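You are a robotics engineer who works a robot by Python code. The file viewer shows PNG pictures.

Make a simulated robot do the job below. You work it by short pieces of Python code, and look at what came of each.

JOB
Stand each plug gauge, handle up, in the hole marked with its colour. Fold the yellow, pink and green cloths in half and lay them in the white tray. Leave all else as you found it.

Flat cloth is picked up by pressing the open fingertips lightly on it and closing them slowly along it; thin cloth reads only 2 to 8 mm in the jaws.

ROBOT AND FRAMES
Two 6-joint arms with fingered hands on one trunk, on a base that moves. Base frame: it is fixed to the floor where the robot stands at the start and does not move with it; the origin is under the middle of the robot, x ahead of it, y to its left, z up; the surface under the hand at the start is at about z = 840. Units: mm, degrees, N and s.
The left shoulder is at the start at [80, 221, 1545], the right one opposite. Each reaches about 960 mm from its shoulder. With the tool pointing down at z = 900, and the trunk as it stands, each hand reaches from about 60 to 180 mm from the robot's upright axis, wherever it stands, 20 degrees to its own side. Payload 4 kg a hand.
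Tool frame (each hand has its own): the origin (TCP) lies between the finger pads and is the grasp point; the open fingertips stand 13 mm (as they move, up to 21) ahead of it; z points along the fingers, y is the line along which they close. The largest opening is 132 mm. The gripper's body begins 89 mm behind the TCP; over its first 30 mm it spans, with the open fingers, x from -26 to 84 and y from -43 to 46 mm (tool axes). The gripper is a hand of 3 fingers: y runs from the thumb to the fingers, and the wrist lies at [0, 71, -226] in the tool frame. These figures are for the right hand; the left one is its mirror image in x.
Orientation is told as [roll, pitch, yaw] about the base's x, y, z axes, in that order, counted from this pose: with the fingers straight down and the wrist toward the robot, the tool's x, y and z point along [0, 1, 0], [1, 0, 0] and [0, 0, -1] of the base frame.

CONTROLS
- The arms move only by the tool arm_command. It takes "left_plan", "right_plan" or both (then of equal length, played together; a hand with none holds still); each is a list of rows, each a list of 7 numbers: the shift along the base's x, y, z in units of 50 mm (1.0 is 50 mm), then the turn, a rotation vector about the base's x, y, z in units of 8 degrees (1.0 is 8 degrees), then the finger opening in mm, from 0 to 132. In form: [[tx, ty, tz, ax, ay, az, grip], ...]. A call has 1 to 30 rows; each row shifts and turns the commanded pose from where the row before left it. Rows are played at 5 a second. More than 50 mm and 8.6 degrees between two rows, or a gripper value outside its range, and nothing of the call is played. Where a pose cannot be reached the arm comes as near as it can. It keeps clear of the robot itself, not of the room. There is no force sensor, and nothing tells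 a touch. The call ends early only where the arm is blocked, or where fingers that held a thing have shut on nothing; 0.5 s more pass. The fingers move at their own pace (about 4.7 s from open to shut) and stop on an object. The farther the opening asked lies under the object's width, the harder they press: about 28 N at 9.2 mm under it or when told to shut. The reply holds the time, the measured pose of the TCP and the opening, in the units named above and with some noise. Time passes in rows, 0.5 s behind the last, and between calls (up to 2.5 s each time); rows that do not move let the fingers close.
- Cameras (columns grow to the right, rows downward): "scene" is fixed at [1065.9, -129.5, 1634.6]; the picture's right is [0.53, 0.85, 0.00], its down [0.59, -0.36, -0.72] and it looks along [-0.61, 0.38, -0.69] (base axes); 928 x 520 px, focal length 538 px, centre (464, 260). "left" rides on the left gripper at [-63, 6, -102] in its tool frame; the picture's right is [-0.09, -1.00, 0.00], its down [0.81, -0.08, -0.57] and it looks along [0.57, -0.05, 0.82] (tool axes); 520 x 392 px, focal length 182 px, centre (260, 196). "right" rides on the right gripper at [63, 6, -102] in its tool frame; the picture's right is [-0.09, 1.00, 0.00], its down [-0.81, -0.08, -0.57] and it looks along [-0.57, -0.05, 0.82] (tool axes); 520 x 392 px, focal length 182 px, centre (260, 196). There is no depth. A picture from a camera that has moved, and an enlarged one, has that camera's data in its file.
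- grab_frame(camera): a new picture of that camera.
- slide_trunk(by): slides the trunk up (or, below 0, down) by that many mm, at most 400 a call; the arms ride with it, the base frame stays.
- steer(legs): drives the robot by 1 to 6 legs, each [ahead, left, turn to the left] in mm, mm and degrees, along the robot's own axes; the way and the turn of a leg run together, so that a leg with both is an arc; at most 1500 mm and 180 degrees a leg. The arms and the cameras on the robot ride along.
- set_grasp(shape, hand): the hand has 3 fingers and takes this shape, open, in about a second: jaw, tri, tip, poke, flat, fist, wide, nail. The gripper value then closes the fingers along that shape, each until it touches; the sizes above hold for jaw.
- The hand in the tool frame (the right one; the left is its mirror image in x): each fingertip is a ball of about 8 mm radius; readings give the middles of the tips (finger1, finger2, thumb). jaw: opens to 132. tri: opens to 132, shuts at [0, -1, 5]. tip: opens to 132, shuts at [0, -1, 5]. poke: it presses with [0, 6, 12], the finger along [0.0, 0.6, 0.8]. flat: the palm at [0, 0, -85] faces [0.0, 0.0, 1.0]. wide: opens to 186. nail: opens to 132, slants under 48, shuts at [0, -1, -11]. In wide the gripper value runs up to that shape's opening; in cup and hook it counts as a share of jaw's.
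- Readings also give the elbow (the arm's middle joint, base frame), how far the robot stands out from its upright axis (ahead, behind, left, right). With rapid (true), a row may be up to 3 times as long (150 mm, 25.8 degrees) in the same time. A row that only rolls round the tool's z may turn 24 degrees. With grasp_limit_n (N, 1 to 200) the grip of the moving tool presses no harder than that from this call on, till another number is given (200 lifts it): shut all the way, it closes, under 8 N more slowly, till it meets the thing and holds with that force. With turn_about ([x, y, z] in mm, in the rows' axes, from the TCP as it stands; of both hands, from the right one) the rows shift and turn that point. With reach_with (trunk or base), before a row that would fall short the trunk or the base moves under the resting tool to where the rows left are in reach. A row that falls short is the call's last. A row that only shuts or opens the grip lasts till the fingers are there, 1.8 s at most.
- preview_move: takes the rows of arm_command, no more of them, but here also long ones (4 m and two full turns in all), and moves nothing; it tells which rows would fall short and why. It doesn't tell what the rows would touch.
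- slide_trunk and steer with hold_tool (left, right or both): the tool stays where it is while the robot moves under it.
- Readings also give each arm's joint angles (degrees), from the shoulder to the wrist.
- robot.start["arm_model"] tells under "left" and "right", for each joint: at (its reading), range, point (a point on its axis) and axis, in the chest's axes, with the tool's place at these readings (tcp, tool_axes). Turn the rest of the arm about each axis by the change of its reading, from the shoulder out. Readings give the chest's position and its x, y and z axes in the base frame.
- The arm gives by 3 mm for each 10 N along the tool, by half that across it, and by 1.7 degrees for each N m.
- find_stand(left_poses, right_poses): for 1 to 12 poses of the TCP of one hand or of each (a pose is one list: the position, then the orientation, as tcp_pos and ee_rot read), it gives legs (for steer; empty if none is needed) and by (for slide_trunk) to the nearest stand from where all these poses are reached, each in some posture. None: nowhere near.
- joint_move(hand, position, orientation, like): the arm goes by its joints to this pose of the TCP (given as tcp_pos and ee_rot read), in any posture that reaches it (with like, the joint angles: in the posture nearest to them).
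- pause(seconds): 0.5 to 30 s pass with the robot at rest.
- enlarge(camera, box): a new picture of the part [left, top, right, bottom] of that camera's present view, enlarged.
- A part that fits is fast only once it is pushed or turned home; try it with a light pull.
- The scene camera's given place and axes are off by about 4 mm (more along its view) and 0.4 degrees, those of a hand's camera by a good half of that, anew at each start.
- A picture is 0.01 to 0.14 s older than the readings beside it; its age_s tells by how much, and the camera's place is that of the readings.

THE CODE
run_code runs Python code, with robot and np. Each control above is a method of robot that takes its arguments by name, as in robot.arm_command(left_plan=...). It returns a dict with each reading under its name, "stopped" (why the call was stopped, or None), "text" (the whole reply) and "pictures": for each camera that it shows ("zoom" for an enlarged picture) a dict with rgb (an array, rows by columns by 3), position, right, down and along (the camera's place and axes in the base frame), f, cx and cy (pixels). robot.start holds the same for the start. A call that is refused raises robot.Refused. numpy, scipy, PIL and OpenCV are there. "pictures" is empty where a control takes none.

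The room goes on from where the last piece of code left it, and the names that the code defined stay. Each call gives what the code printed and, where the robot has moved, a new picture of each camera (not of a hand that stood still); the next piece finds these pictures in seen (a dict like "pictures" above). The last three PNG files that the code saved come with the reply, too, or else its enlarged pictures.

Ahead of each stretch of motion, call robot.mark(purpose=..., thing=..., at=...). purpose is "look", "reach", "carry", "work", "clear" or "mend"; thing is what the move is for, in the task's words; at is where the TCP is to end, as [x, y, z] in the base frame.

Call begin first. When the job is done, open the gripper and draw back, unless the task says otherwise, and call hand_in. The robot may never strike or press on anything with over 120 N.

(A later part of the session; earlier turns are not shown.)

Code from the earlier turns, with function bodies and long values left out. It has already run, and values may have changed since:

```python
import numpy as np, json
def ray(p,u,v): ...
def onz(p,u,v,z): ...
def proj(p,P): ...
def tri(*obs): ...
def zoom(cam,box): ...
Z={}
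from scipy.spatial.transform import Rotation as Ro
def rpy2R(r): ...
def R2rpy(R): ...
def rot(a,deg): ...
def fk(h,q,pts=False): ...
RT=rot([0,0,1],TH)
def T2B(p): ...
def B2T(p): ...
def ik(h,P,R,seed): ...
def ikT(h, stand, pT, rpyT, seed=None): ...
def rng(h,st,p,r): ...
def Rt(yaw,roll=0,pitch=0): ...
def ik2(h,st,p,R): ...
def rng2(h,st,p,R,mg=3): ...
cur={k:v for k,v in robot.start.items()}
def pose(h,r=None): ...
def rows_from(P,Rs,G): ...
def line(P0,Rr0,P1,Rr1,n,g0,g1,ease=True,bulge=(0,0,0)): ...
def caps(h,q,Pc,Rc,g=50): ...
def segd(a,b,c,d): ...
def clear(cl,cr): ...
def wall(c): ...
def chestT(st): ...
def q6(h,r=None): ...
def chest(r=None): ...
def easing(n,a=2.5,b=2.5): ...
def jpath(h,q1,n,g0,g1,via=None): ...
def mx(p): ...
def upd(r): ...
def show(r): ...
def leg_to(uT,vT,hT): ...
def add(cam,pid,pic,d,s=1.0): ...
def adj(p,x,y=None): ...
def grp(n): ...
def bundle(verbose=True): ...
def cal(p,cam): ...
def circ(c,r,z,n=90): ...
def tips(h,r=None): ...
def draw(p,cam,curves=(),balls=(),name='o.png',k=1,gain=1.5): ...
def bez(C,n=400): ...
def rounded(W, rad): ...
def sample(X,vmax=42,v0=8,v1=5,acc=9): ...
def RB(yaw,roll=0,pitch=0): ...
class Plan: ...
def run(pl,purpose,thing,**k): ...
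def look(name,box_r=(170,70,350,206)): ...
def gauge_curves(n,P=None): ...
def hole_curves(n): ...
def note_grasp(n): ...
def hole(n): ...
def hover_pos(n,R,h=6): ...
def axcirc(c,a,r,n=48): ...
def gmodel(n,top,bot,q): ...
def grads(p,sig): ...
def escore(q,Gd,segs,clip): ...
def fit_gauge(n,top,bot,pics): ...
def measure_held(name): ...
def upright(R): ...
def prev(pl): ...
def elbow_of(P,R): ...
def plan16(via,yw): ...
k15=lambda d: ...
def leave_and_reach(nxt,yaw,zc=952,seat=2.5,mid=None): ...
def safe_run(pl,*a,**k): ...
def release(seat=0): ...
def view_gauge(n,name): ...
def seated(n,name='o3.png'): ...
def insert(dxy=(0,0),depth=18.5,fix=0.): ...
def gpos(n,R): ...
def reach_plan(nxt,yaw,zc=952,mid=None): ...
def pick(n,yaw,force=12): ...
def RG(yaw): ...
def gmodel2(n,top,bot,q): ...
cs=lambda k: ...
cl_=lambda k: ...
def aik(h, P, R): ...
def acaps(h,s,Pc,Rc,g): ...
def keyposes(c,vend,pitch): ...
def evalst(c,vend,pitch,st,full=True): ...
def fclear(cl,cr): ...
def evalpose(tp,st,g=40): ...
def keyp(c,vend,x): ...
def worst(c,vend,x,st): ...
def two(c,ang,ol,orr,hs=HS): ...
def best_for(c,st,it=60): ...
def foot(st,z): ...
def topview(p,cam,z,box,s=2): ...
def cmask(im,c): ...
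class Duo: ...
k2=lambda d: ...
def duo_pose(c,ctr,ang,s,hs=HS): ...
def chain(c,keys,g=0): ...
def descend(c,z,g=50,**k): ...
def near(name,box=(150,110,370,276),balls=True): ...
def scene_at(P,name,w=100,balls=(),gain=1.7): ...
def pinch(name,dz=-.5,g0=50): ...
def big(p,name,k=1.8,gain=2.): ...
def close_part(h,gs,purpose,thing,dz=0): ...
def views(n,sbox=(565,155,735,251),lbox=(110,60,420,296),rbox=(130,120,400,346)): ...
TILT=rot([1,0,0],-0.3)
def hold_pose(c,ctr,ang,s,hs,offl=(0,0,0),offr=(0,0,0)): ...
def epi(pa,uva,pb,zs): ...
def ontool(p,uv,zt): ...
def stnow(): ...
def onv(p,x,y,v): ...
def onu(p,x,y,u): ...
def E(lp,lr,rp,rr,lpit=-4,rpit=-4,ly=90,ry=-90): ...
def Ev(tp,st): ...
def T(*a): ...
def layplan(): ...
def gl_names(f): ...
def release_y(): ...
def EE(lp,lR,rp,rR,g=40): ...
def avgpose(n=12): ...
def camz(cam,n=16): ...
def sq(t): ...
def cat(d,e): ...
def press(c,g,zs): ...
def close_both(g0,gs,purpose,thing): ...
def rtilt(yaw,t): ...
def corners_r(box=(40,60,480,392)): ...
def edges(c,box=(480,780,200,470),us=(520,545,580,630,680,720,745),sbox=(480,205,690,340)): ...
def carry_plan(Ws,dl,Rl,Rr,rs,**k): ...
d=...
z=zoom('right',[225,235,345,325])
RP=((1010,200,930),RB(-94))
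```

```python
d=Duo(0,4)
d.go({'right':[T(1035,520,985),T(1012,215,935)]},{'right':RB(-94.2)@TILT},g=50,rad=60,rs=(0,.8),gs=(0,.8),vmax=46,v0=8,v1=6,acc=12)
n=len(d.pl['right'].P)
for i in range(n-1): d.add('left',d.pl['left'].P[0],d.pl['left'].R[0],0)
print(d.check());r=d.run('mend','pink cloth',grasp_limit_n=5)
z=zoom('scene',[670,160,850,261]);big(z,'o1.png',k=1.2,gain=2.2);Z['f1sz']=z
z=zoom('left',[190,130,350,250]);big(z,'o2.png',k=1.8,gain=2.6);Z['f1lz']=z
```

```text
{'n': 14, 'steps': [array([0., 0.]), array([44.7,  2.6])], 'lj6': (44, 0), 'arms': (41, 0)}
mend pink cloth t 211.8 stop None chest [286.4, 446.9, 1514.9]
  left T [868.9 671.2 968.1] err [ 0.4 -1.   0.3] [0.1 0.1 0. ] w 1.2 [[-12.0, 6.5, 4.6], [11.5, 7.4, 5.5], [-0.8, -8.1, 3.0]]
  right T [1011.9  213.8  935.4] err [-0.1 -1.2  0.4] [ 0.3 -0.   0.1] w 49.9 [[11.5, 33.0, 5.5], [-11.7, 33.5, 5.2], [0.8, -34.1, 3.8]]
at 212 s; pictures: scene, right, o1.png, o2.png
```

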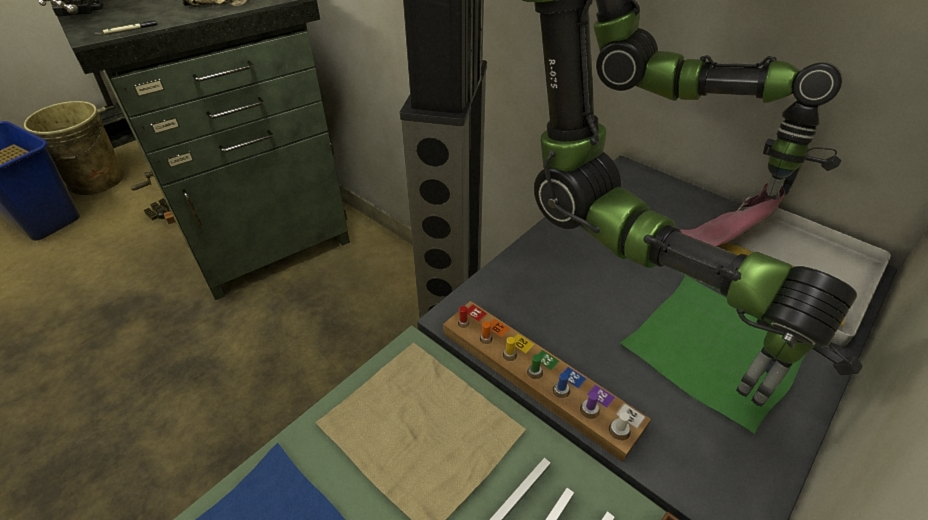

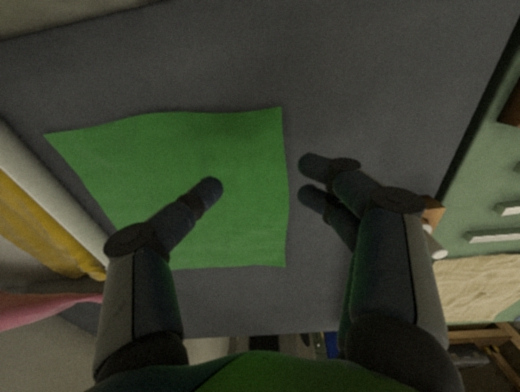

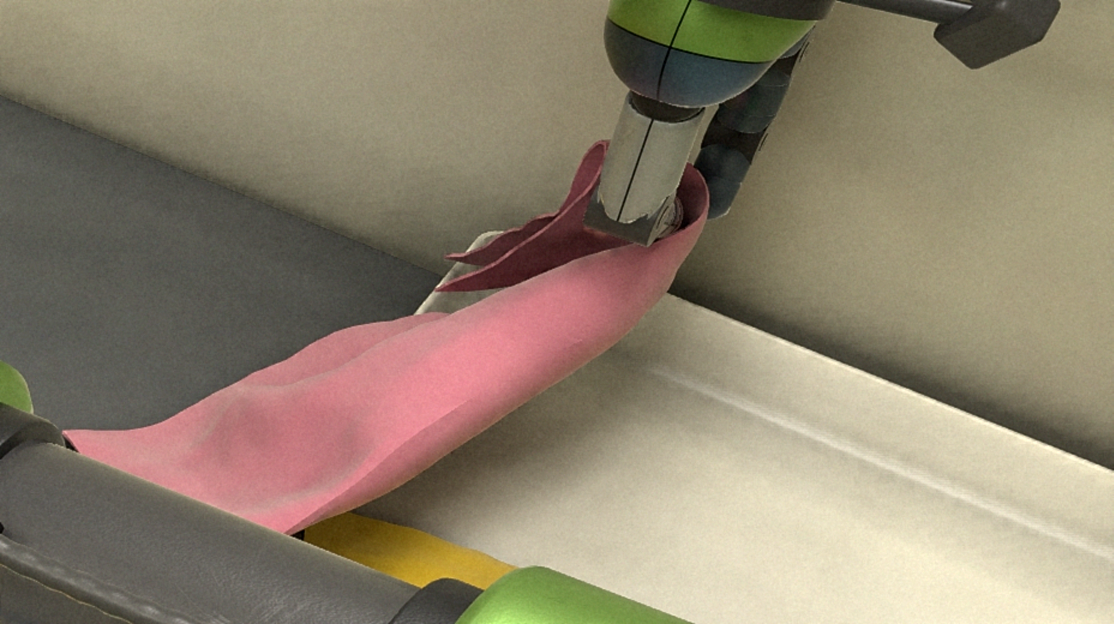

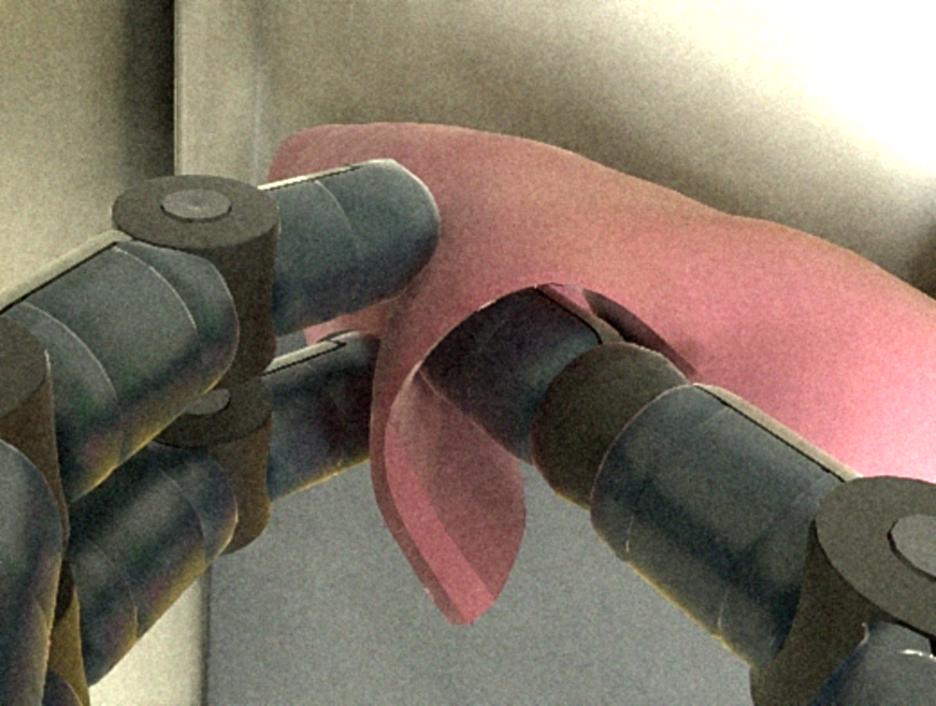

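```python
pl=Plan('left',0)
d=Duo(0,50)
d.go({'left':[T(862,645,1060),T(895,640,1128),T(1025,680,1124)]},{'left':RB(90,22,-16)},rad=50,rs=(0,.45),vmax=26,v0=5,v1=3,acc=4)
for i in range(len(d.pl['left'].P)-1): d.add('right',d.pl['right'].P[0],d.pl['right'].R[0],50)
print(d.check())
def runL(d,purpose,thing,h='left',**k):
    rows_=d.plans()[h+'_plan'];t=robot.preview_move(**{h+'_plan':rows_})['text'];assert t.startswith('every'),t
    robot.mark(purpose=purpose,thing=thing,at=[round(float(x),1) for x in d.pl[h].P[-1]])
    r=upd(robot.arm_command(**{h+'_plan':rows_},**k));P_,R_=pose(h)
    print(purpose,thing,'t',r['time_s'],'stop',r['stopped'],'chest',r['chest position'],'\n ',h,B2T(P_).round(1),'err',B2T(P_-d.pl[h].P[-1]).round(1),'w',r[h+'_gripper_width'],r[h+'_fingertips']);return r
r=runL(d,'mend','pink cloth')
views('f2',(678,110,928,300),(0,0,520,392),(0,60,260,392))
```

```text
{'n': 17, 'steps': [array([25.8,  2.3]), array([0., 0.])], 'lj6': (16, 9)}
mend pink cloth t 216.2 stop None chest [287.1, 447.3, 1514.9] 
  left [1025.   680.1 1124.3] err [0.  0.1 0.3] w 1.2 [[-12.0, 6.5, 4.6], [11.5, 7.4, 5.5], [-0.8, -8.1, 3.0]]
at 217 s; pictures: scene, left, o1.png, o2.png, o3.png
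```

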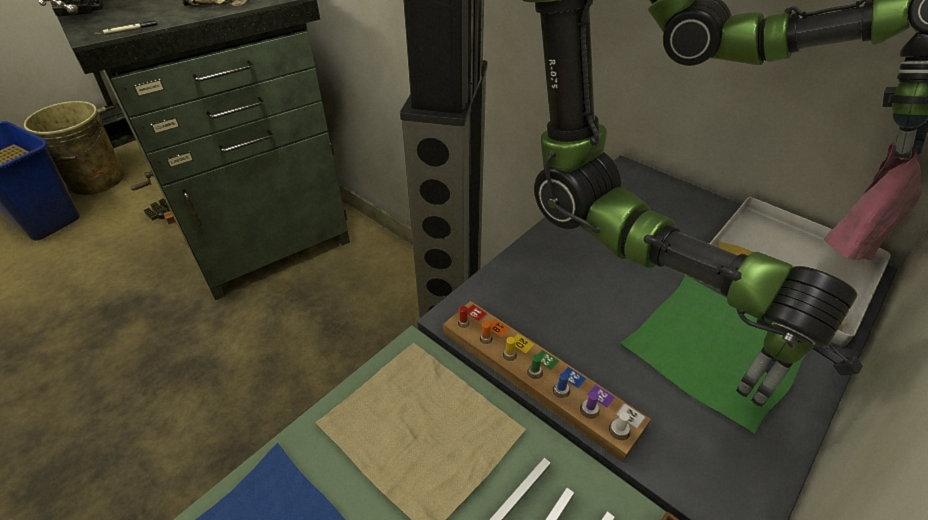

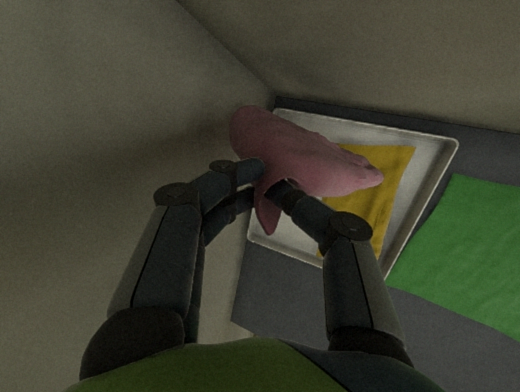

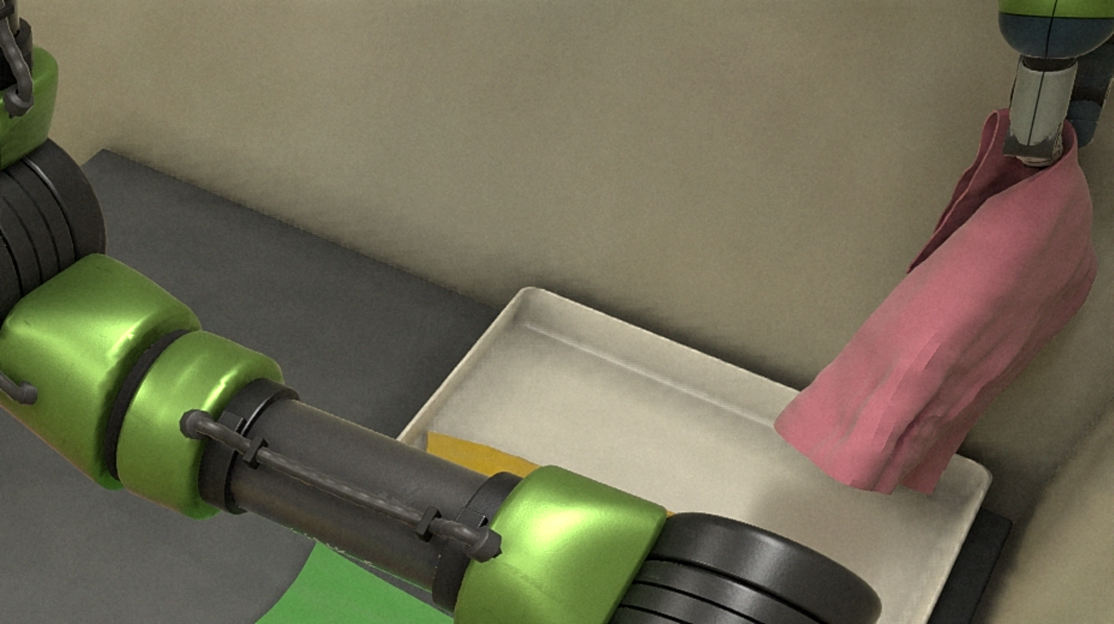

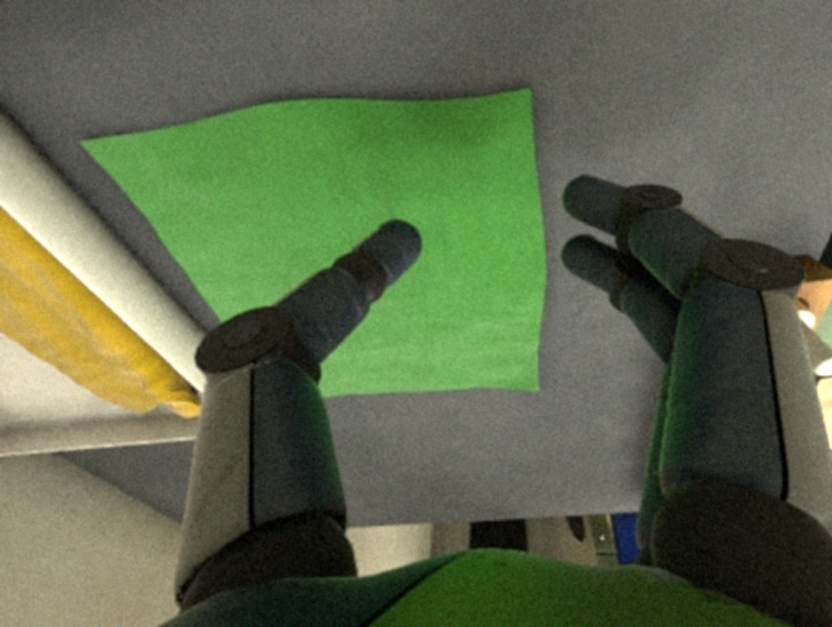

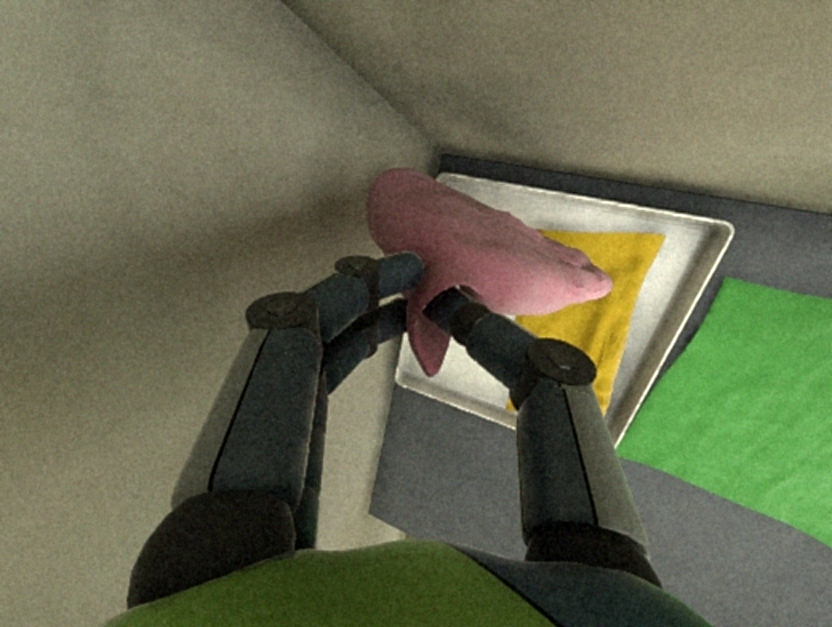

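```python
z=zoom('scene',[778,185,928,269]);big(z,'o1.png',k=1.3,gain=2.6);Z['f2sz']=z
z=zoom('left',[215,90,405,233]);big(z,'o2.png',k=2,gain=2.8);Z['f2lz']=z
z=zoom('scene',[808,135,928,202]);big(z,'o3.png',k=1.1,gain=2.8);Z['f2sz2']=z
```

```text
at 219 s; pictures: o1.png, o2.png, o3.png
```

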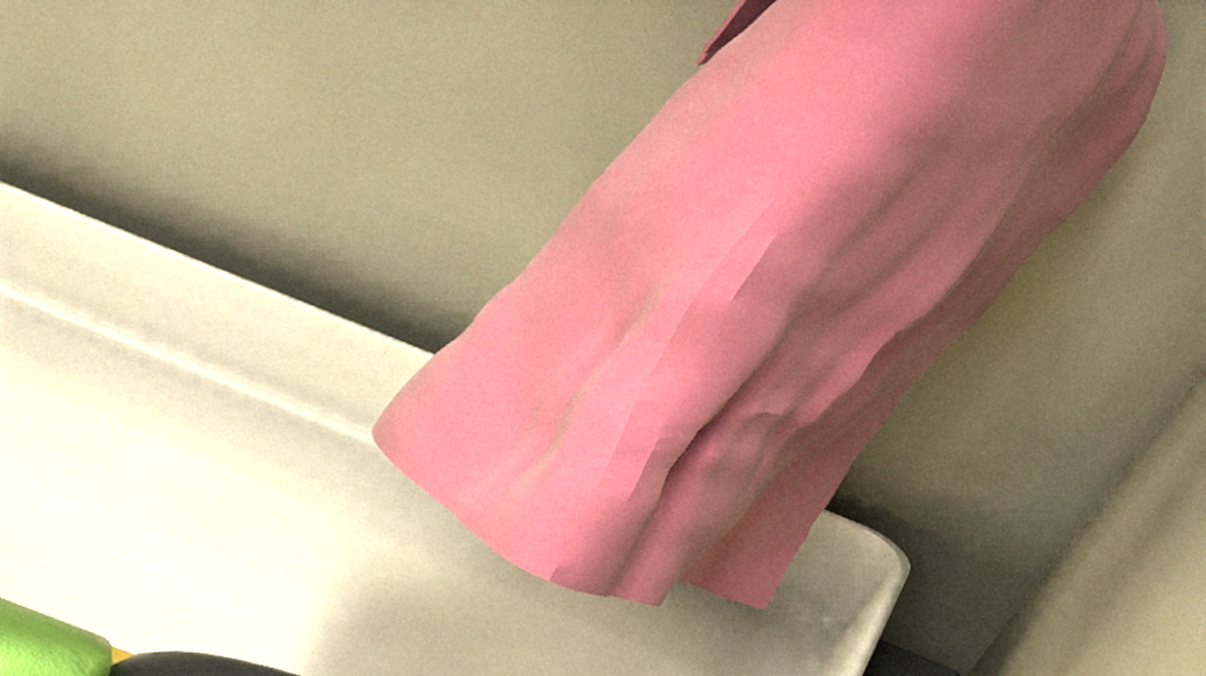

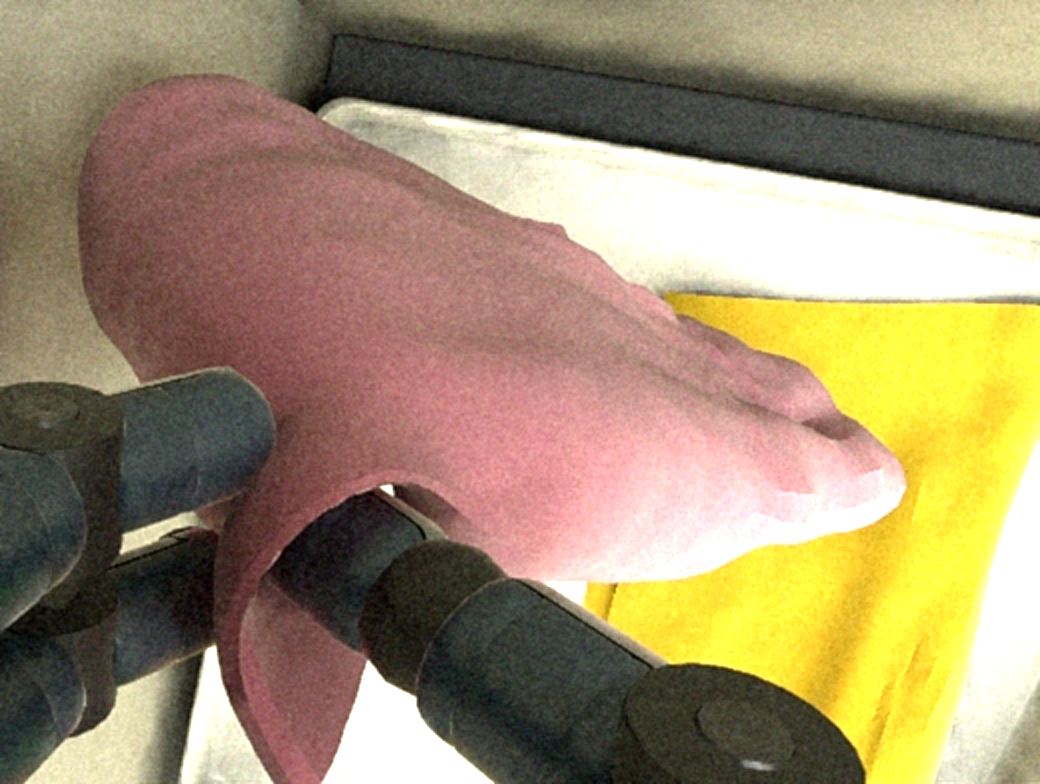

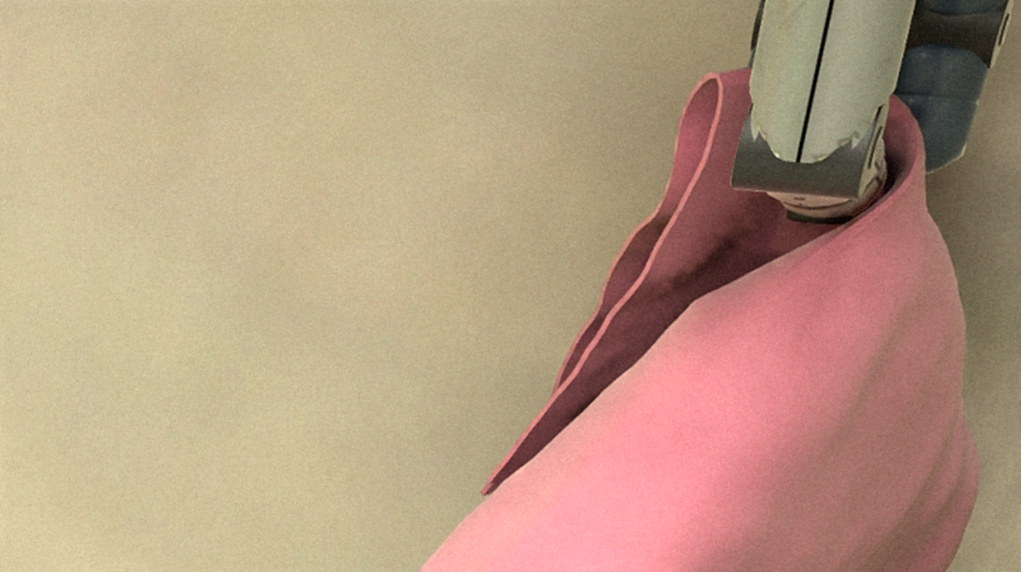

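```python
s_=cal(Z['f2sz'],'scene');l_=cal(Z['f2lz'],'left');PL=B2T(pose('left')[0])
for nm,a,b in [('foldend',(552,580),(903,478)),('bulge',(1160,60),(190,75)),('crease',(735,300),(812,492)),('wr',(895,335),(563,228)),('lowR',(660,603),(800,362))]:
    X,e=tri((s_,a[0]/1.3,a[1]/1.3),(l_,b[0]/2,b[1]/2));X=B2T(X);print(nm,X.round(1),np.linalg.norm(X-PL).round(),e)
for nm,px in [('outer corner',(765,607)),('inner bend',(375,432)),('foldend',(552,580)),('lowR',(660,603)),('near corner',(700,63))]:
    print(nm,[(onv(s_,px[0]/1.3,px[1]/1.3,v).round(),np.linalg.norm(onv(s_,px[0]/1.3,px[1]/1.3,v)-PL).round()) for v in (580,610,640,670,700,730)])
```

```text
foldend [1032.9  569.2  953. ] 204.0 [array([0.9, 0.5]), array([-0.3,  0.5])]
bulge [1085.2  740.7 1029.5] 128.0 [array([2.2, 0.6]), array([-0.2,  1.5])]
crease [1033.1  601.1 1016.8] 134.0 [array([-1.7, -0.9]), array([ 0.6, -1.2])]
wr [1070.   663.3  985.6] 147.0 [array([11.1,  4. ]), array([-2.2,  6.6])]
lowR [1054.5  598.2  938.7] 205.0 [array([-0.4, -0.2]), array([ 0.1, -0.2])]
outer corner [(array([1070.,  580.,  961.]), np.float64(197.0)), (array([1073.,  610.,  941.]), np.float64(202.0)), (array([1076.,  640.,  921.]), np.float64(214.0)), (array([1078.,  670.,  900.]), np.float64(230.0)), (array([1081.,  700.,  880.]), np.float64(251.0)), (array([1083.,  730.,  860.]), np.float64(275.0))]
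inner bend [(array([987., 580., 965.]), np.float64(192.0)), (array([987., 610., 945.]), np.float64(196.0)), (array([987., 640., 925.]), np.float64(207.0)), (array([987., 670., 905.]), np.float64(223.0)), (array([987., 700., 885.]), np.float64(243.0)), (array([987., 730., 865.]), np.float64(266.0))]
foldend [(array([1033.,  580.,  946.]), np.float64(205.0)), (array([1035.,  610.,  925.]), np.float64(211.0)), (array([1036.,  640.,  905.]), np.float64(223.0)), (array([1038.,  670.,  884.]), np.float64(240.0)), (array([1039.,  700.,  864.]), np.float64(261.0)), (array([1040.,  730.,  844.]), np.float64(286.0))]
lowR [(array([1053.,  580.,  951.]), np.float64(202.0)), (array([1055.,  610.,  931.]), np.float64(208.0)), (array([1057.,  640.,  910.]), np.float64(220.0)), (array([1060.,  670.,  890.]), np.float64(237.0)), (array([1062.,  700.,  870.]), np.float64(258.0)), (array([1064.,  730.,  850.]), np.float64(282.0))]
near corner [(array([1003.,  580., 1079.]), np.float64(112.0)), (array([1004.,  610., 1062.]), np.float64(96.0)), (array([1004.,  640., 1046.]), np.float64(91.0)), (array([1005.,  670., 1029.]), np.float64(98.0)), (array([1005.,  700., 1013.]), np.float64(115.0)), (array([1006.,  730.,  996.]), np.float64(139.0))]
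at 219 s; pictures: none, as the robot has not moved
```

```python
d=Duo(0,50)
d.go({'left':[T(1036,708,1082),T(1005,706,1052),T(962,700,1022)]},{'left':RB(90,24,-8)},rad=18,rs=(.3,1),vmax=15,v0=5,v1=4,acc=4)
for i in range(len(d.pl['left'].P)-1): d.add('right',d.pl['right'].P[0],d.pl['right'].R[0],50)
print(d.check());print([tuple(int(x) for x in B2T(p).round()) for p in d.pl['left'].P])
r=runL(d,'carry','pink cloth')
z=zoom('scene',[738,160,928,290]);big(z,'o1.png',k=1.3,gain=2.2);Z['f3sz']=z
z=zoom('left',[140,30,440,256]);big(z,'o2.png',k=1.8,gain=2.4);Z['f3lz']=z
```

```text
{'n': 13, 'steps': [array([13.8,  1.2]), array([0., 0.])], 'wall': (27, 6)}
[(1025, 680, 1124), (1026, 683, 1121), (1028, 687, 1114), (1030, 694, 1104), (1033, 701, 1093), (1031, 706, 1080), (1023, 707, 1069), (1013, 706, 1060), (1002, 705, 1051), (991, 704, 1042), (980, 703, 1035), (971, 701, 1028), (965, 700, 1024), (962, 700, 1022)]
carry pink cloth t 222.3 stop None chest [286.8, 447.2, 1514.9] 
  left [ 960.9  700.8 1021.6] err [-1.1  0.8 -0.4] w 1.2 [[-12.0, 6.5, 4.6], [11.5, 7.4, 5.5], [-0.8, -8.1, 3.0]]
at 222 s; pictures: scene, left, o1.png, o2.png
```

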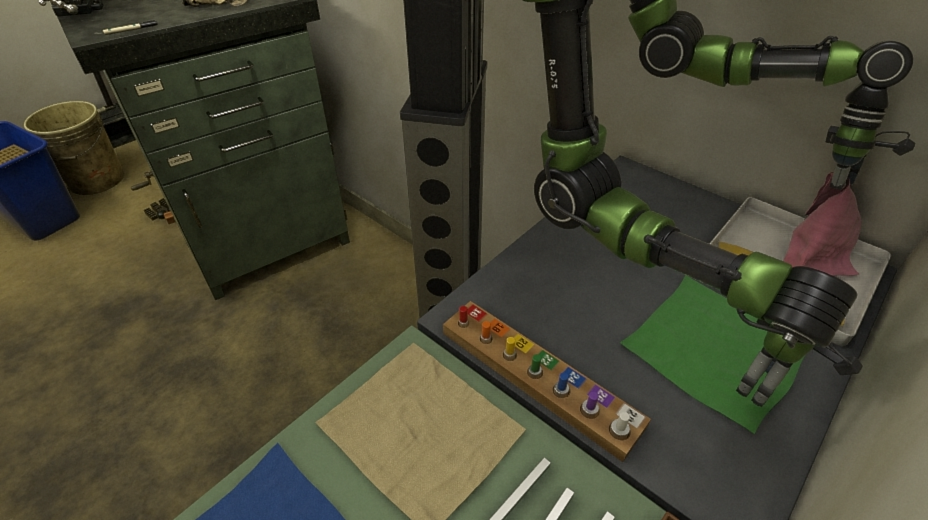

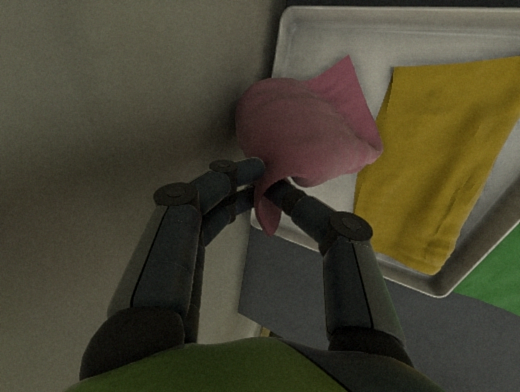

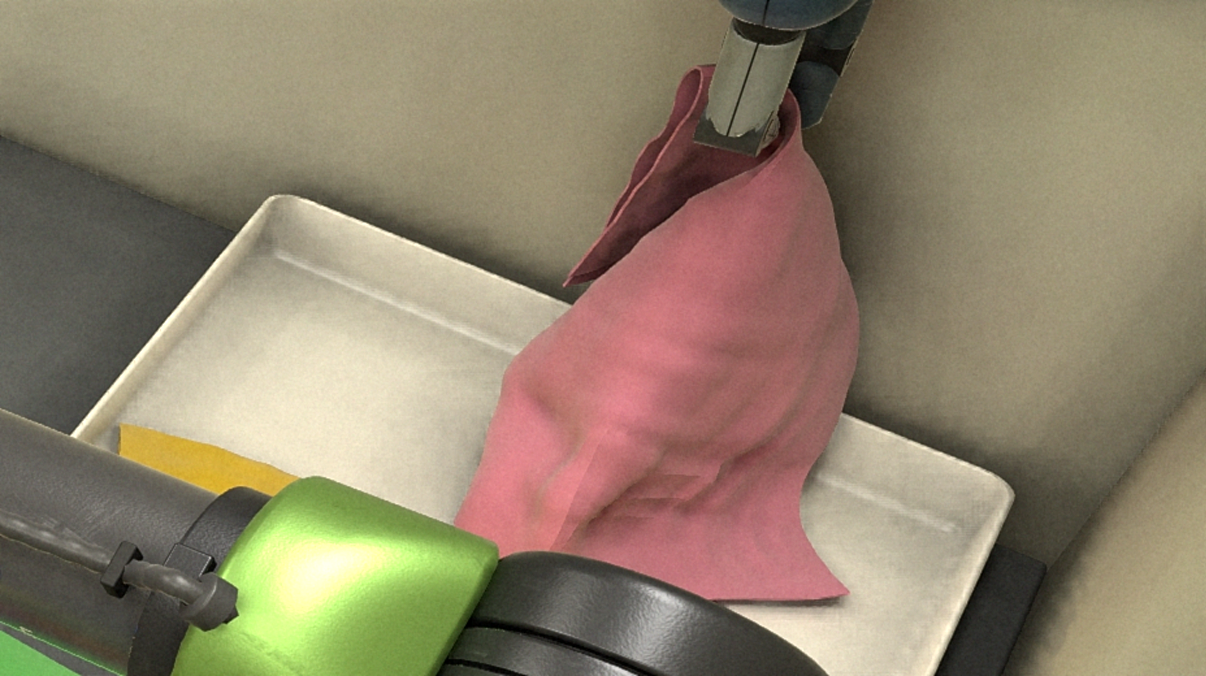

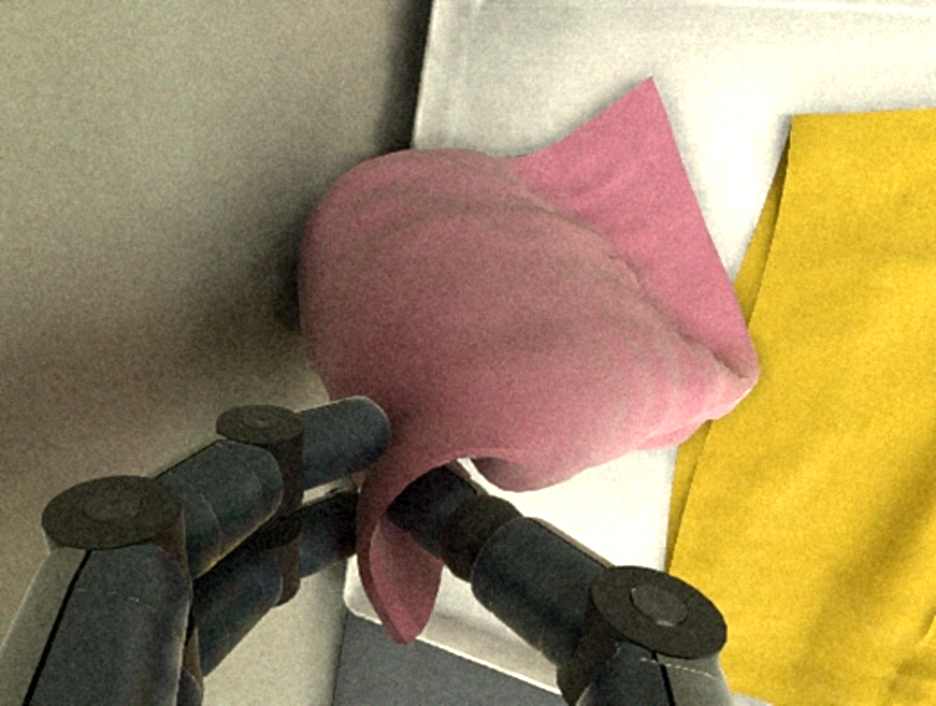

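```python
def left_go(W,R,g=None,g0=0,**k):
    d=Duo(g0,50);d.go({'left':[T(*w) for w in W]},{'left':R},g=g,**k)
    for i in range(len(d.pl['left'].P)-1): d.add('right',d.pl['right'].P[0],d.pl['right'].R[0],50)
    print(d.check());return d
d=left_go([(915,697,992),(882,688,966)],RB(90,27,0),rad=20,vmax=15,v0=6,v1=4,acc=4)
r=runL(d,'carry','pink cloth')
z=zoom('scene',[718,160,908,290]);big(z,'o1.png',k=1.3,gain=2.2);Z['f4sz']=z
z=zoom('left',[120,0,460,256]);big(z,'o2.png',k=1.8,gain=2.4);Z['f4lz']=z
```

```text
{'n': 9, 'steps': [array([14.8,  1.3]), array([0., 0.])], 'lj6': (44, 9), 'wall': (35, 0)}
carry pink cloth t 224.6 stop None chest [286.6, 447.0, 1514.9] 
  left [882.1 687.9 966.1] err [ 0.1 -0.1  0.1] w 1.2 [[-12.0, 6.5, 4.6], [11.5, 7.4, 5.5], [-0.8, -8.1, 3.0]]
at 225 s; pictures: scene, left, o1.png, o2.png
```

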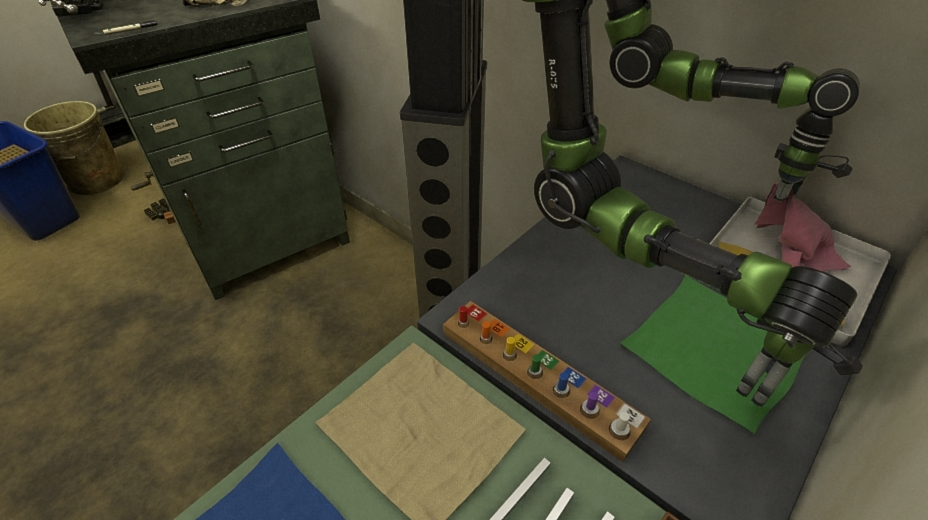

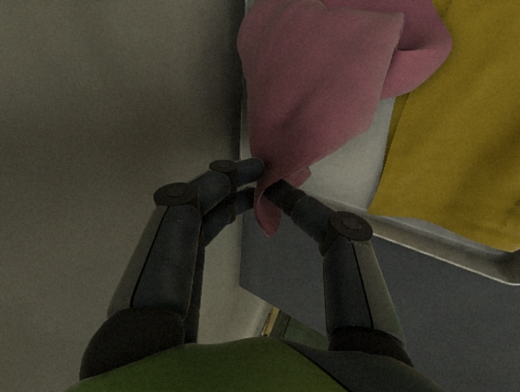

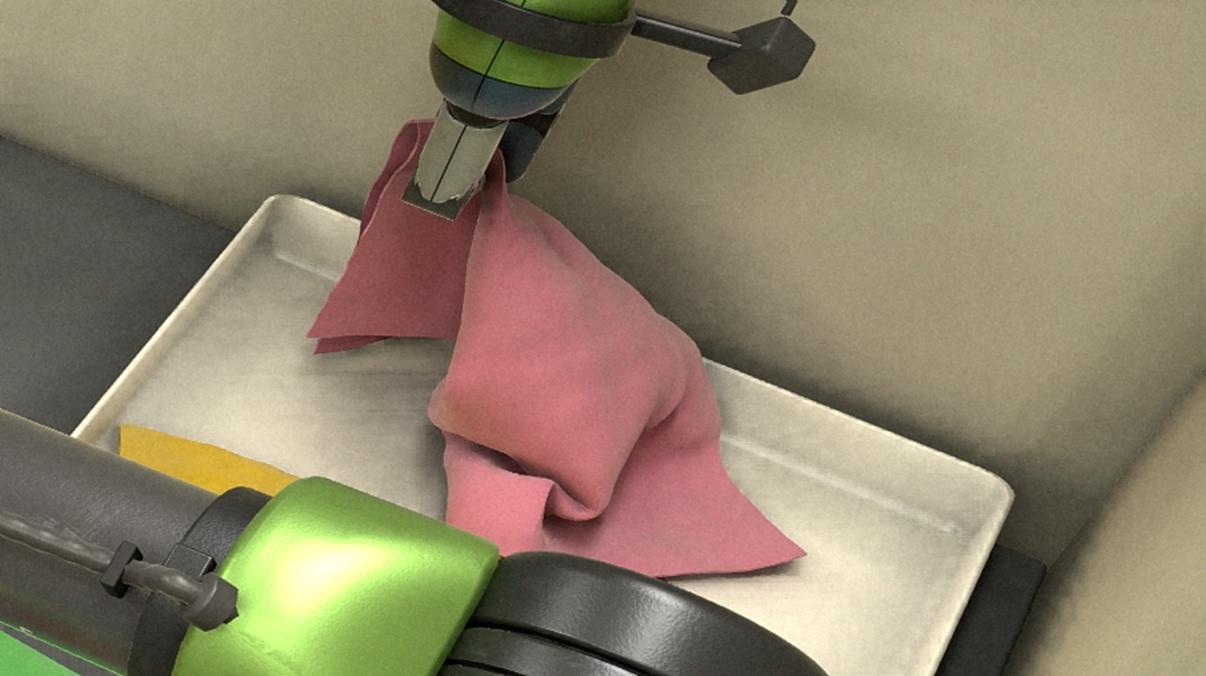

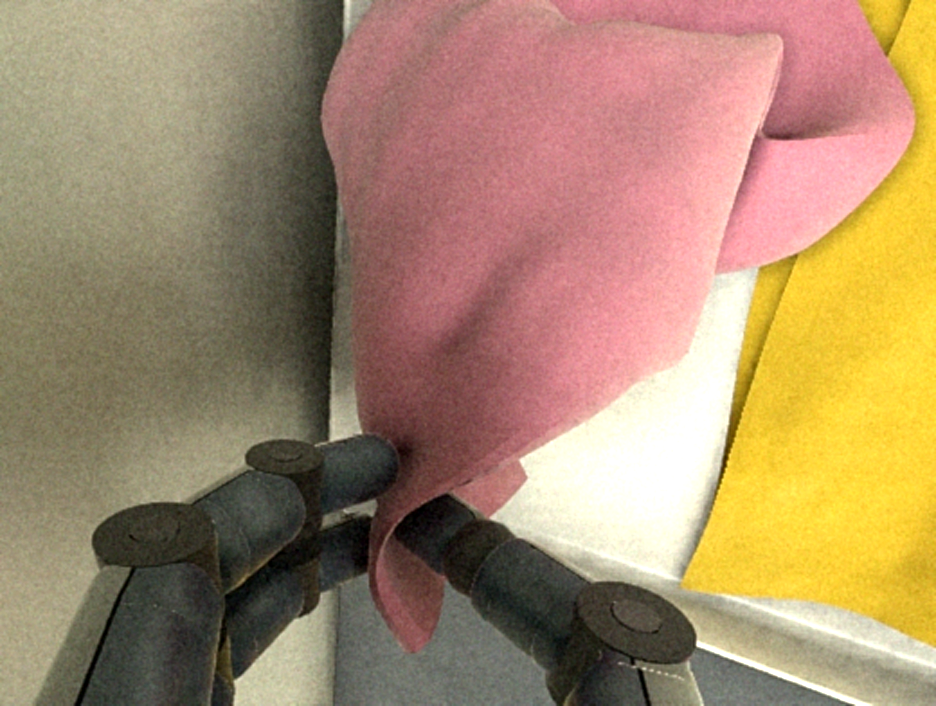

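```python
st=stnow()
LH=((935,680,1135),RB(90,22,-16))
for yaw in (-180,-170,-160,-150):
  for tilt in (50,63):
    az=yaw+180
    Rr=RT@rot([0,0,1],az)@rot([1,0,0],tilt)@Rt(-180)
    s=aik('right',chestT(st)[1].T@(np.array([938,610,982.])-chestT(st)[0]),chestT(st)[1].T@RT.T@Rr)
    print(yaw,tilt,EE(*LH,(938,534,1020),Rr,90),EE(*LH,(938,610,982),Rr,90),{k:round(s[k]) for k in('j5','j6','j7','q4')})
print(cur['right_joint angles'],[ (j['range']) for j in robot.start['arm_model']['right']['joints']] if 'joints' in robot.start['arm_model']['right'] else robot.start['arm_model']['right'].keys())
```

```text
-180 50 {'lj6': 16, 'wall': 34} {'lj6': 16, 'wall': 34} {'j5': 2, 'j6': 34, 'j7': -120, 'q4': 95}
-180 63 {'lj6': 16, 'wall': 34} {'lj6': 16, 'wall': 34} {'j5': 26, 'j6': 20, 'j7': -136, 'q4': 90}
-170 50 {'lj6': 16, 'rj7': 57, 'wall': 34} {'lj6': 16, 'wall': 34} {'j5': 23, 'j6': 36, 'j7': -145, 'q4': 91}
-170 63 {'lj6': 16, 'rj7': 18, 'wall': 34} {'lj6': 16, 'rj7': 24, 'wall': 34} {'j5': 51, 'j6': 28, 'j7': -164, 'q4': 86}
-160 50 {'lj6': 16, 'rj7': 17, 'wall': 34} {'lj6': 16, 'rj7': 27, 'wall': 34} {'j5': 38, 'j6': 42, 'j7': -163, 'q4': 87}
-160 63 {'lj6': 16, 'rj7': -12, 'wall': 34} {'lj6': 16, 'rj7': -19, 'wall': 34} {'j5': 62, 'j6': 39, 'j7': -178, 'q4': 80}
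-150 50 {'lj6': 16, 'rj7': -14, 'wall': 34} {'lj6': 16, 'rj7': -13, 'wall': 34} {'j5': 48, 'j6': 50, 'j7': -176, 'q4': 81}
-150 63 {'lj6': 16, 'rj7': -14, 'wall': 34} {'lj6': 16, 'rj7': -1, 'wall': 34} {'j5': 68, 'j6': 49, 'j7': 172, 'q4': 73}
[36.2, 6.9, 0.0, 92.0, 40.4, -98.1, 93.8] dict_keys(['at', 'range', 'point', 'axis', 'slides', 'tcp', 'tool_axes'])
at 225 s; pictures: none, as the robot has not moved
```

```python
d=Duo(0,50)
W={'left':[T(945,692,1050),T(945,680,1135)],'right':[T(985,330,1010),T(948,515,1032)]}
d.go(W,{'left':RB(90,22,-16),'right':RB(-180,55)},g=None,rad=50,rs=(0,1),vmax=26,v0=8,v1=6,acc=6)
n=len(d.pl['right'].G)
d.pl['right'].G=[50+42*min(1,i/(n*.7)) for i in range(n)]
print(d.check());print(d.prev())
for h in('left','right'): print(h,[tuple(int(x) for x in B2T(p).round()) for p in d.pl[h].P])
```

```text
{'n': 16, 'steps': [array([14.5,  1.3]), array([25.5,  7.7])], 'lj6': (18, 16), 'rj7': (-11, 11)}
['right hand would fall short: row 11, 12, 13, 14, 15, 16 (row 11: joint 6 at its end (1 is at the shoulder); short by 7.0 mm and 2.0 degrees; another posture of the arm reaches the last pose; with reach_with the robot looks for a place from which the rows are in reach)']
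left [(882, 688, 966), (885, 688, 970), (889, 688, 976), (896, 689, 985), (905, 689, 996), (913, 690, 1008), (922, 690, 1020), (929, 690, 1032), (935, 690, 1046), (940, 689, 1059), (943, 688, 1073), (945, 687, 1088), (945, 685, 1102), (945, 683, 1115), (945, 681, 1125), (945, 680, 1132), (945, 680, 1135)]
right [(1012, 214, 935), (1011, 220, 940), (1008, 232, 947), (1004, 248, 957), (999, 269, 971), (994, 290, 984), (989, 312, 996), (984, 335, 1006), (979, 359, 1012), (974, 383, 1016), (969, 408, 1019), (964, 433, 1022), (959, 458, 1025), (955, 481, 1028), (951, 498, 1030), (949, 509, 1031), (948, 515, 1032)]
at 225 s; pictures: scene
```

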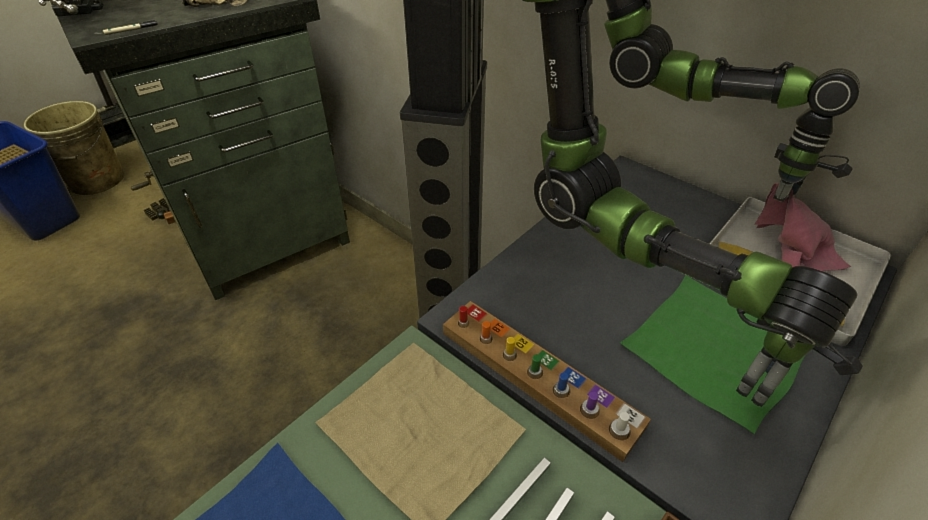

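```python
def bump(d,h,axis,b):
    n=len(d.pl[h].R)-1;Rs=d.pl[h].R
    tot=Ro.from_matrix(Rs[-1]@Rs[0].T).magnitude()
    for i in range(1,n):
        t=Ro.from_matrix(Rs[i]@Rs[0].T).magnitude()/tot
        Rs[i]=rot(RT@np.array(axis,float),b*np.sin(np.pi*t))@Rs[i]
    return d
def mk(b,vm=22):
    d=Duo(0,50);d.go(W,{'left':RB(90,22,-16),'right':RB(-180,55)},g=None,rad=50,rs=(0,1),vmax=vm,v0=8,v1=6,acc=6)
    n=len(d.pl['right'].G);d.pl['right'].G=[50+42*min(1,i/(n*.7)) for i in range(n)]
    return bump(d,'right',[0,1,0],b)
for b in (-15,-8,8,15,22): print(b,mk(b).check())
```

```text
-15 {'n': 18, 'steps': [array([12. ,  1.1]), array([21.2,  7.9])], 'lj6': (18, 18), 'rj7': (-23, 14)}
-8 {'n': 18, 'steps': [array([12. ,  1.1]), array([21.2,  7.1])], 'lj6': (18, 18), 'rj7': (-14, 14)}
8 {'n': 18, 'steps': [array([12. ,  1.1]), array([21.2,  7.1])], 'lj6': (18, 18), 'rj7': (-16, 13)}
15 {'n': 18, 'steps': [array([12. ,  1.1]), array([21.2,  7.9])], 'lj6': (18, 18), 'rj7': (-23, 12)}
22 {'n': 18, 'steps': [array([12. ,  1.1]), array([21.2,  8.8])], 'lj6': (18, 18), 'rj7': (-15, 11)}
at 225 s; pictures: none, as the robot has not moved
```

```python
print(robot.start['arm_model']['right']['range'])
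Pc,Rc=chestT(stnow());d=mk(0)
for P_,R_ in zip(d.pl['right'].P,d.pl['right'].R):
    s=aik('right',Rc.T@(B2T(P_)-Pc),Rc.T@RT.T@R_);print(B2T(P_).round(),{k:round(s[k]) for k in('psi','q2','q4','j5','j6','j7')})
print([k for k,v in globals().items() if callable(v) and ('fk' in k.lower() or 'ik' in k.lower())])
```

```text
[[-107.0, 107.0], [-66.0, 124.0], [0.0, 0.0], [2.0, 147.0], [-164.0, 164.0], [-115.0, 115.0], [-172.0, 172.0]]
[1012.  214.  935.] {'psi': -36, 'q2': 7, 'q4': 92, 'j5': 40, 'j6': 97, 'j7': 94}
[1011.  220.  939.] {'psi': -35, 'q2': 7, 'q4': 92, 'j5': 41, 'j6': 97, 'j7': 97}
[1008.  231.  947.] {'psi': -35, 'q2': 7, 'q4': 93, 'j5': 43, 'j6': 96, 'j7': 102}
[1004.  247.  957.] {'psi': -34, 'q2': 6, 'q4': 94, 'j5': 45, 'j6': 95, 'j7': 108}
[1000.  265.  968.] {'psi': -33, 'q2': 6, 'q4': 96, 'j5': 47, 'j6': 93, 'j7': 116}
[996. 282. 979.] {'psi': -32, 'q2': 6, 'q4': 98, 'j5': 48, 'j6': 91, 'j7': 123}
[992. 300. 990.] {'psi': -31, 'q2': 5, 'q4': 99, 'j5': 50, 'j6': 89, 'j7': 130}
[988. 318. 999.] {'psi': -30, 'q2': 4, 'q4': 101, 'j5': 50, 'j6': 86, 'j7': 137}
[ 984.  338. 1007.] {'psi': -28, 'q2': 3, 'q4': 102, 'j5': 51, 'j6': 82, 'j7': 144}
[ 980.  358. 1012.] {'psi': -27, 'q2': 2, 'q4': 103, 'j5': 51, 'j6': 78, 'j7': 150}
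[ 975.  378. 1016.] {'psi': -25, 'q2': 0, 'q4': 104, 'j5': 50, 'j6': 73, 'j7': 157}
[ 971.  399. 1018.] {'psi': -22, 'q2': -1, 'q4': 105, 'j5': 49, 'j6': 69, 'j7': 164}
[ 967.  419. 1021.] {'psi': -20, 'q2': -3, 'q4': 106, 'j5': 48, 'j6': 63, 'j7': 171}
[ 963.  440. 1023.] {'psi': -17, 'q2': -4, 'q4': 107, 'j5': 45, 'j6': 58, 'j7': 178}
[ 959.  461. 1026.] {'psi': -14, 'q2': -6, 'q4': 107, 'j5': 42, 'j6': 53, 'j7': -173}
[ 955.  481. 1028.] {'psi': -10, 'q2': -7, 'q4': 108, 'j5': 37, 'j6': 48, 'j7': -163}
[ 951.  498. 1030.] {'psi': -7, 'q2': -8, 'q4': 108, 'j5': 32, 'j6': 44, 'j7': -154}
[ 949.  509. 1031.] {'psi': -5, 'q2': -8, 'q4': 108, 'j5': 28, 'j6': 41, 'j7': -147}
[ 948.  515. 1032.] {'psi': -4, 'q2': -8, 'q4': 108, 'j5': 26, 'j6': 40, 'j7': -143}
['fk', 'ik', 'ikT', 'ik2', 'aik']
at 225 s; pictures: none, as the robot has not moved
```

```python
def RA(az,tilt): return RT@rot([0,0,1],az)@rot([1,0,0],tilt)@Rt(-180)
def js(h,P_,R_):
    s=aik(h,Rc.T@(np.array(P_,float)-Pc),Rc.T@RT.T@R_);return None if s is None else {k:round(s[k]) for k in('q4','j5','j6','j7')}
for az in (30,40,50,60):
    LR=RT@rot([0,0,1],az)@Rt(90,22,-16)
    for Lp in [(900,670,1135),(940,670,1135)]:
        off=rot([0,0,1],az)@np.array([-7,-70,-153.]);G=np.array(Lp)+off
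        for tilt in (45,55):
            R_=RA(az,tilt);pre=G-85*(RT.T@R_)[:,2]
            print(az,Lp,tilt,G.round(),js('right',pre,R_),js('right',G,R_),EE(Lp,LR,G,R_,90))
```

```text
30 (900, 670, 1135) 45 [929. 606. 982.] {'q4': 95, 'j5': 41, 'j6': 63, 'j7': -172} {'q4': 86, 'j5': 40, 'j6': 51, 'j7': -172} {'lj6': 34, 'rj7': 0, 'arms': 55, 'wall': 53}
30 (900, 670, 1135) 55 [929. 606. 982.] {'q4': 88, 'j5': 55, 'j6': 61, 'j7': -178} {'q4': 81, 'j5': 55, 'j6': 49, 'j7': -180} {'lj6': 34, 'rj7': -24, 'wall': 53}
30 (940, 670, 1135) 45 [969. 606. 982.] {'q4': 88, 'j5': 43, 'j6': 63, 'j7': -175} {'q4': 79, 'j5': 43, 'j6': 51, 'j7': -176} {'lj6': 45, 'rj7': -13, 'arms': 55, 'wall': 53}
30 (940, 670, 1135) 55 [969. 606. 982.] {'q4': 80, 'j5': 56, 'j6': 62, 'j7': 179} {'q4': 73, 'j5': 57, 'j6': 50, 'j7': 176} {'lj6': 45, 'rj7': -12, 'wall': 53}
40 (900, 670, 1135) 45 [940. 612. 982.] {'q4': 84, 'j5': 47, 'j6': 69, 'j7': 178} {'q4': 77, 'j5': 48, 'j6': 57, 'j7': 176} {'lj6': 40, 'rj7': -11, 'arms': 55, 'wall': 59}
40 (900, 670, 1135) 55 [940. 612. 982.] {'q4': 75, 'j5': 60, 'j6': 68, 'j7': 172} {'q4': 70, 'j5': 61, 'j6': 57, 'j7': 170} {'lj6': 40, 'rj7': 7, 'wall': 59}
40 (940, 670, 1135) 45 [980. 612. 982.] {'q4': 75, 'j5': 49, 'j6': 68, 'j7': 174} {'q4': 68, 'j5': 50, 'j6': 57, 'j7': 171} {'lj6': 51, 'rj7': 2, 'arms': 55, 'wall': 59}
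40 (940, 670, 1135) 55 [980. 612. 982.] {'q4': 65, 'j5': 61, 'j6': 67, 'j7': 168} {'q4': 60, 'j5': 63, 'j6': 58, 'j7': 165} {'lj6': 51, 'rj7': 20, 'wall': 59}
50 (900, 670, 1135) 45 [949. 620. 982.] {'q4': 71, 'j5': 52, 'j6': 73, 'j7': 168} {'q4': 66, 'j5': 53, 'j6': 63, 'j7': 165} {'lj6': 44, 'rj7': 21, 'arms': 55}
50 (900, 670, 1135) 55 [949. 620. 982.] {'q4': 59, 'j5': 63, 'j6': 73, 'j7': 162} {'q4': 57, 'j5': 65, 'j6': 64, 'j7': 160} {'lj6': 44, 'rj7': 36}
50 (940, 670, 1135) 45 [989. 620. 982.] {'q4': 60, 'j5': 54, 'j6': 72, 'j7': 163} {'q4': 55, 'j5': 55, 'j6': 63, 'j7': 160} {'lj6': 56, 'rj7': 37, 'arms': 55}
50 (940, 670, 1135) 55 [989. 620. 982.] {'q4': 43, 'j5': 65, 'j6': 71, 'j7': 156} {'q4': 43, 'j5': 67, 'j6': 64, 'j7': 153} {'lj6': 56, 'rj7': 56, 'rq4': 41}
60 (900, 670, 1135) 45 [957. 629. 982.] {'q4': 54, 'j5': 56, 'j6': 76, 'j7': 157} {'q4': 52, 'j5': 57, 'j6': 68, 'j7': 154} {'lj6': 47, 'rj7': 53, 'arms': 55}
60 (900, 670, 1135) 55 [957. 629. 982.] {'q4': 32, 'j5': 66, 'j6': 75, 'j7': 148} {'q4': 37, 'j5': 68, 'j6': 69, 'j7': 148} {'lj6': 47, 'rq4': 30}
60 (940, 670, 1135) 45 [997. 629. 982.] {'q4': 37, 'j5': 58, 'j6': 73, 'j7': 149} {'q4': 36, 'j5': 60, 'j6': 66, 'j7': 146} {'lj6': 59, 'rq4': 27, 'arms': 55}
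60 (940, 670, 1135) 55 [997. 629. 982.] None None {'rreach': -43}
at 225 s; pictures: none, as the robot has not moved
```

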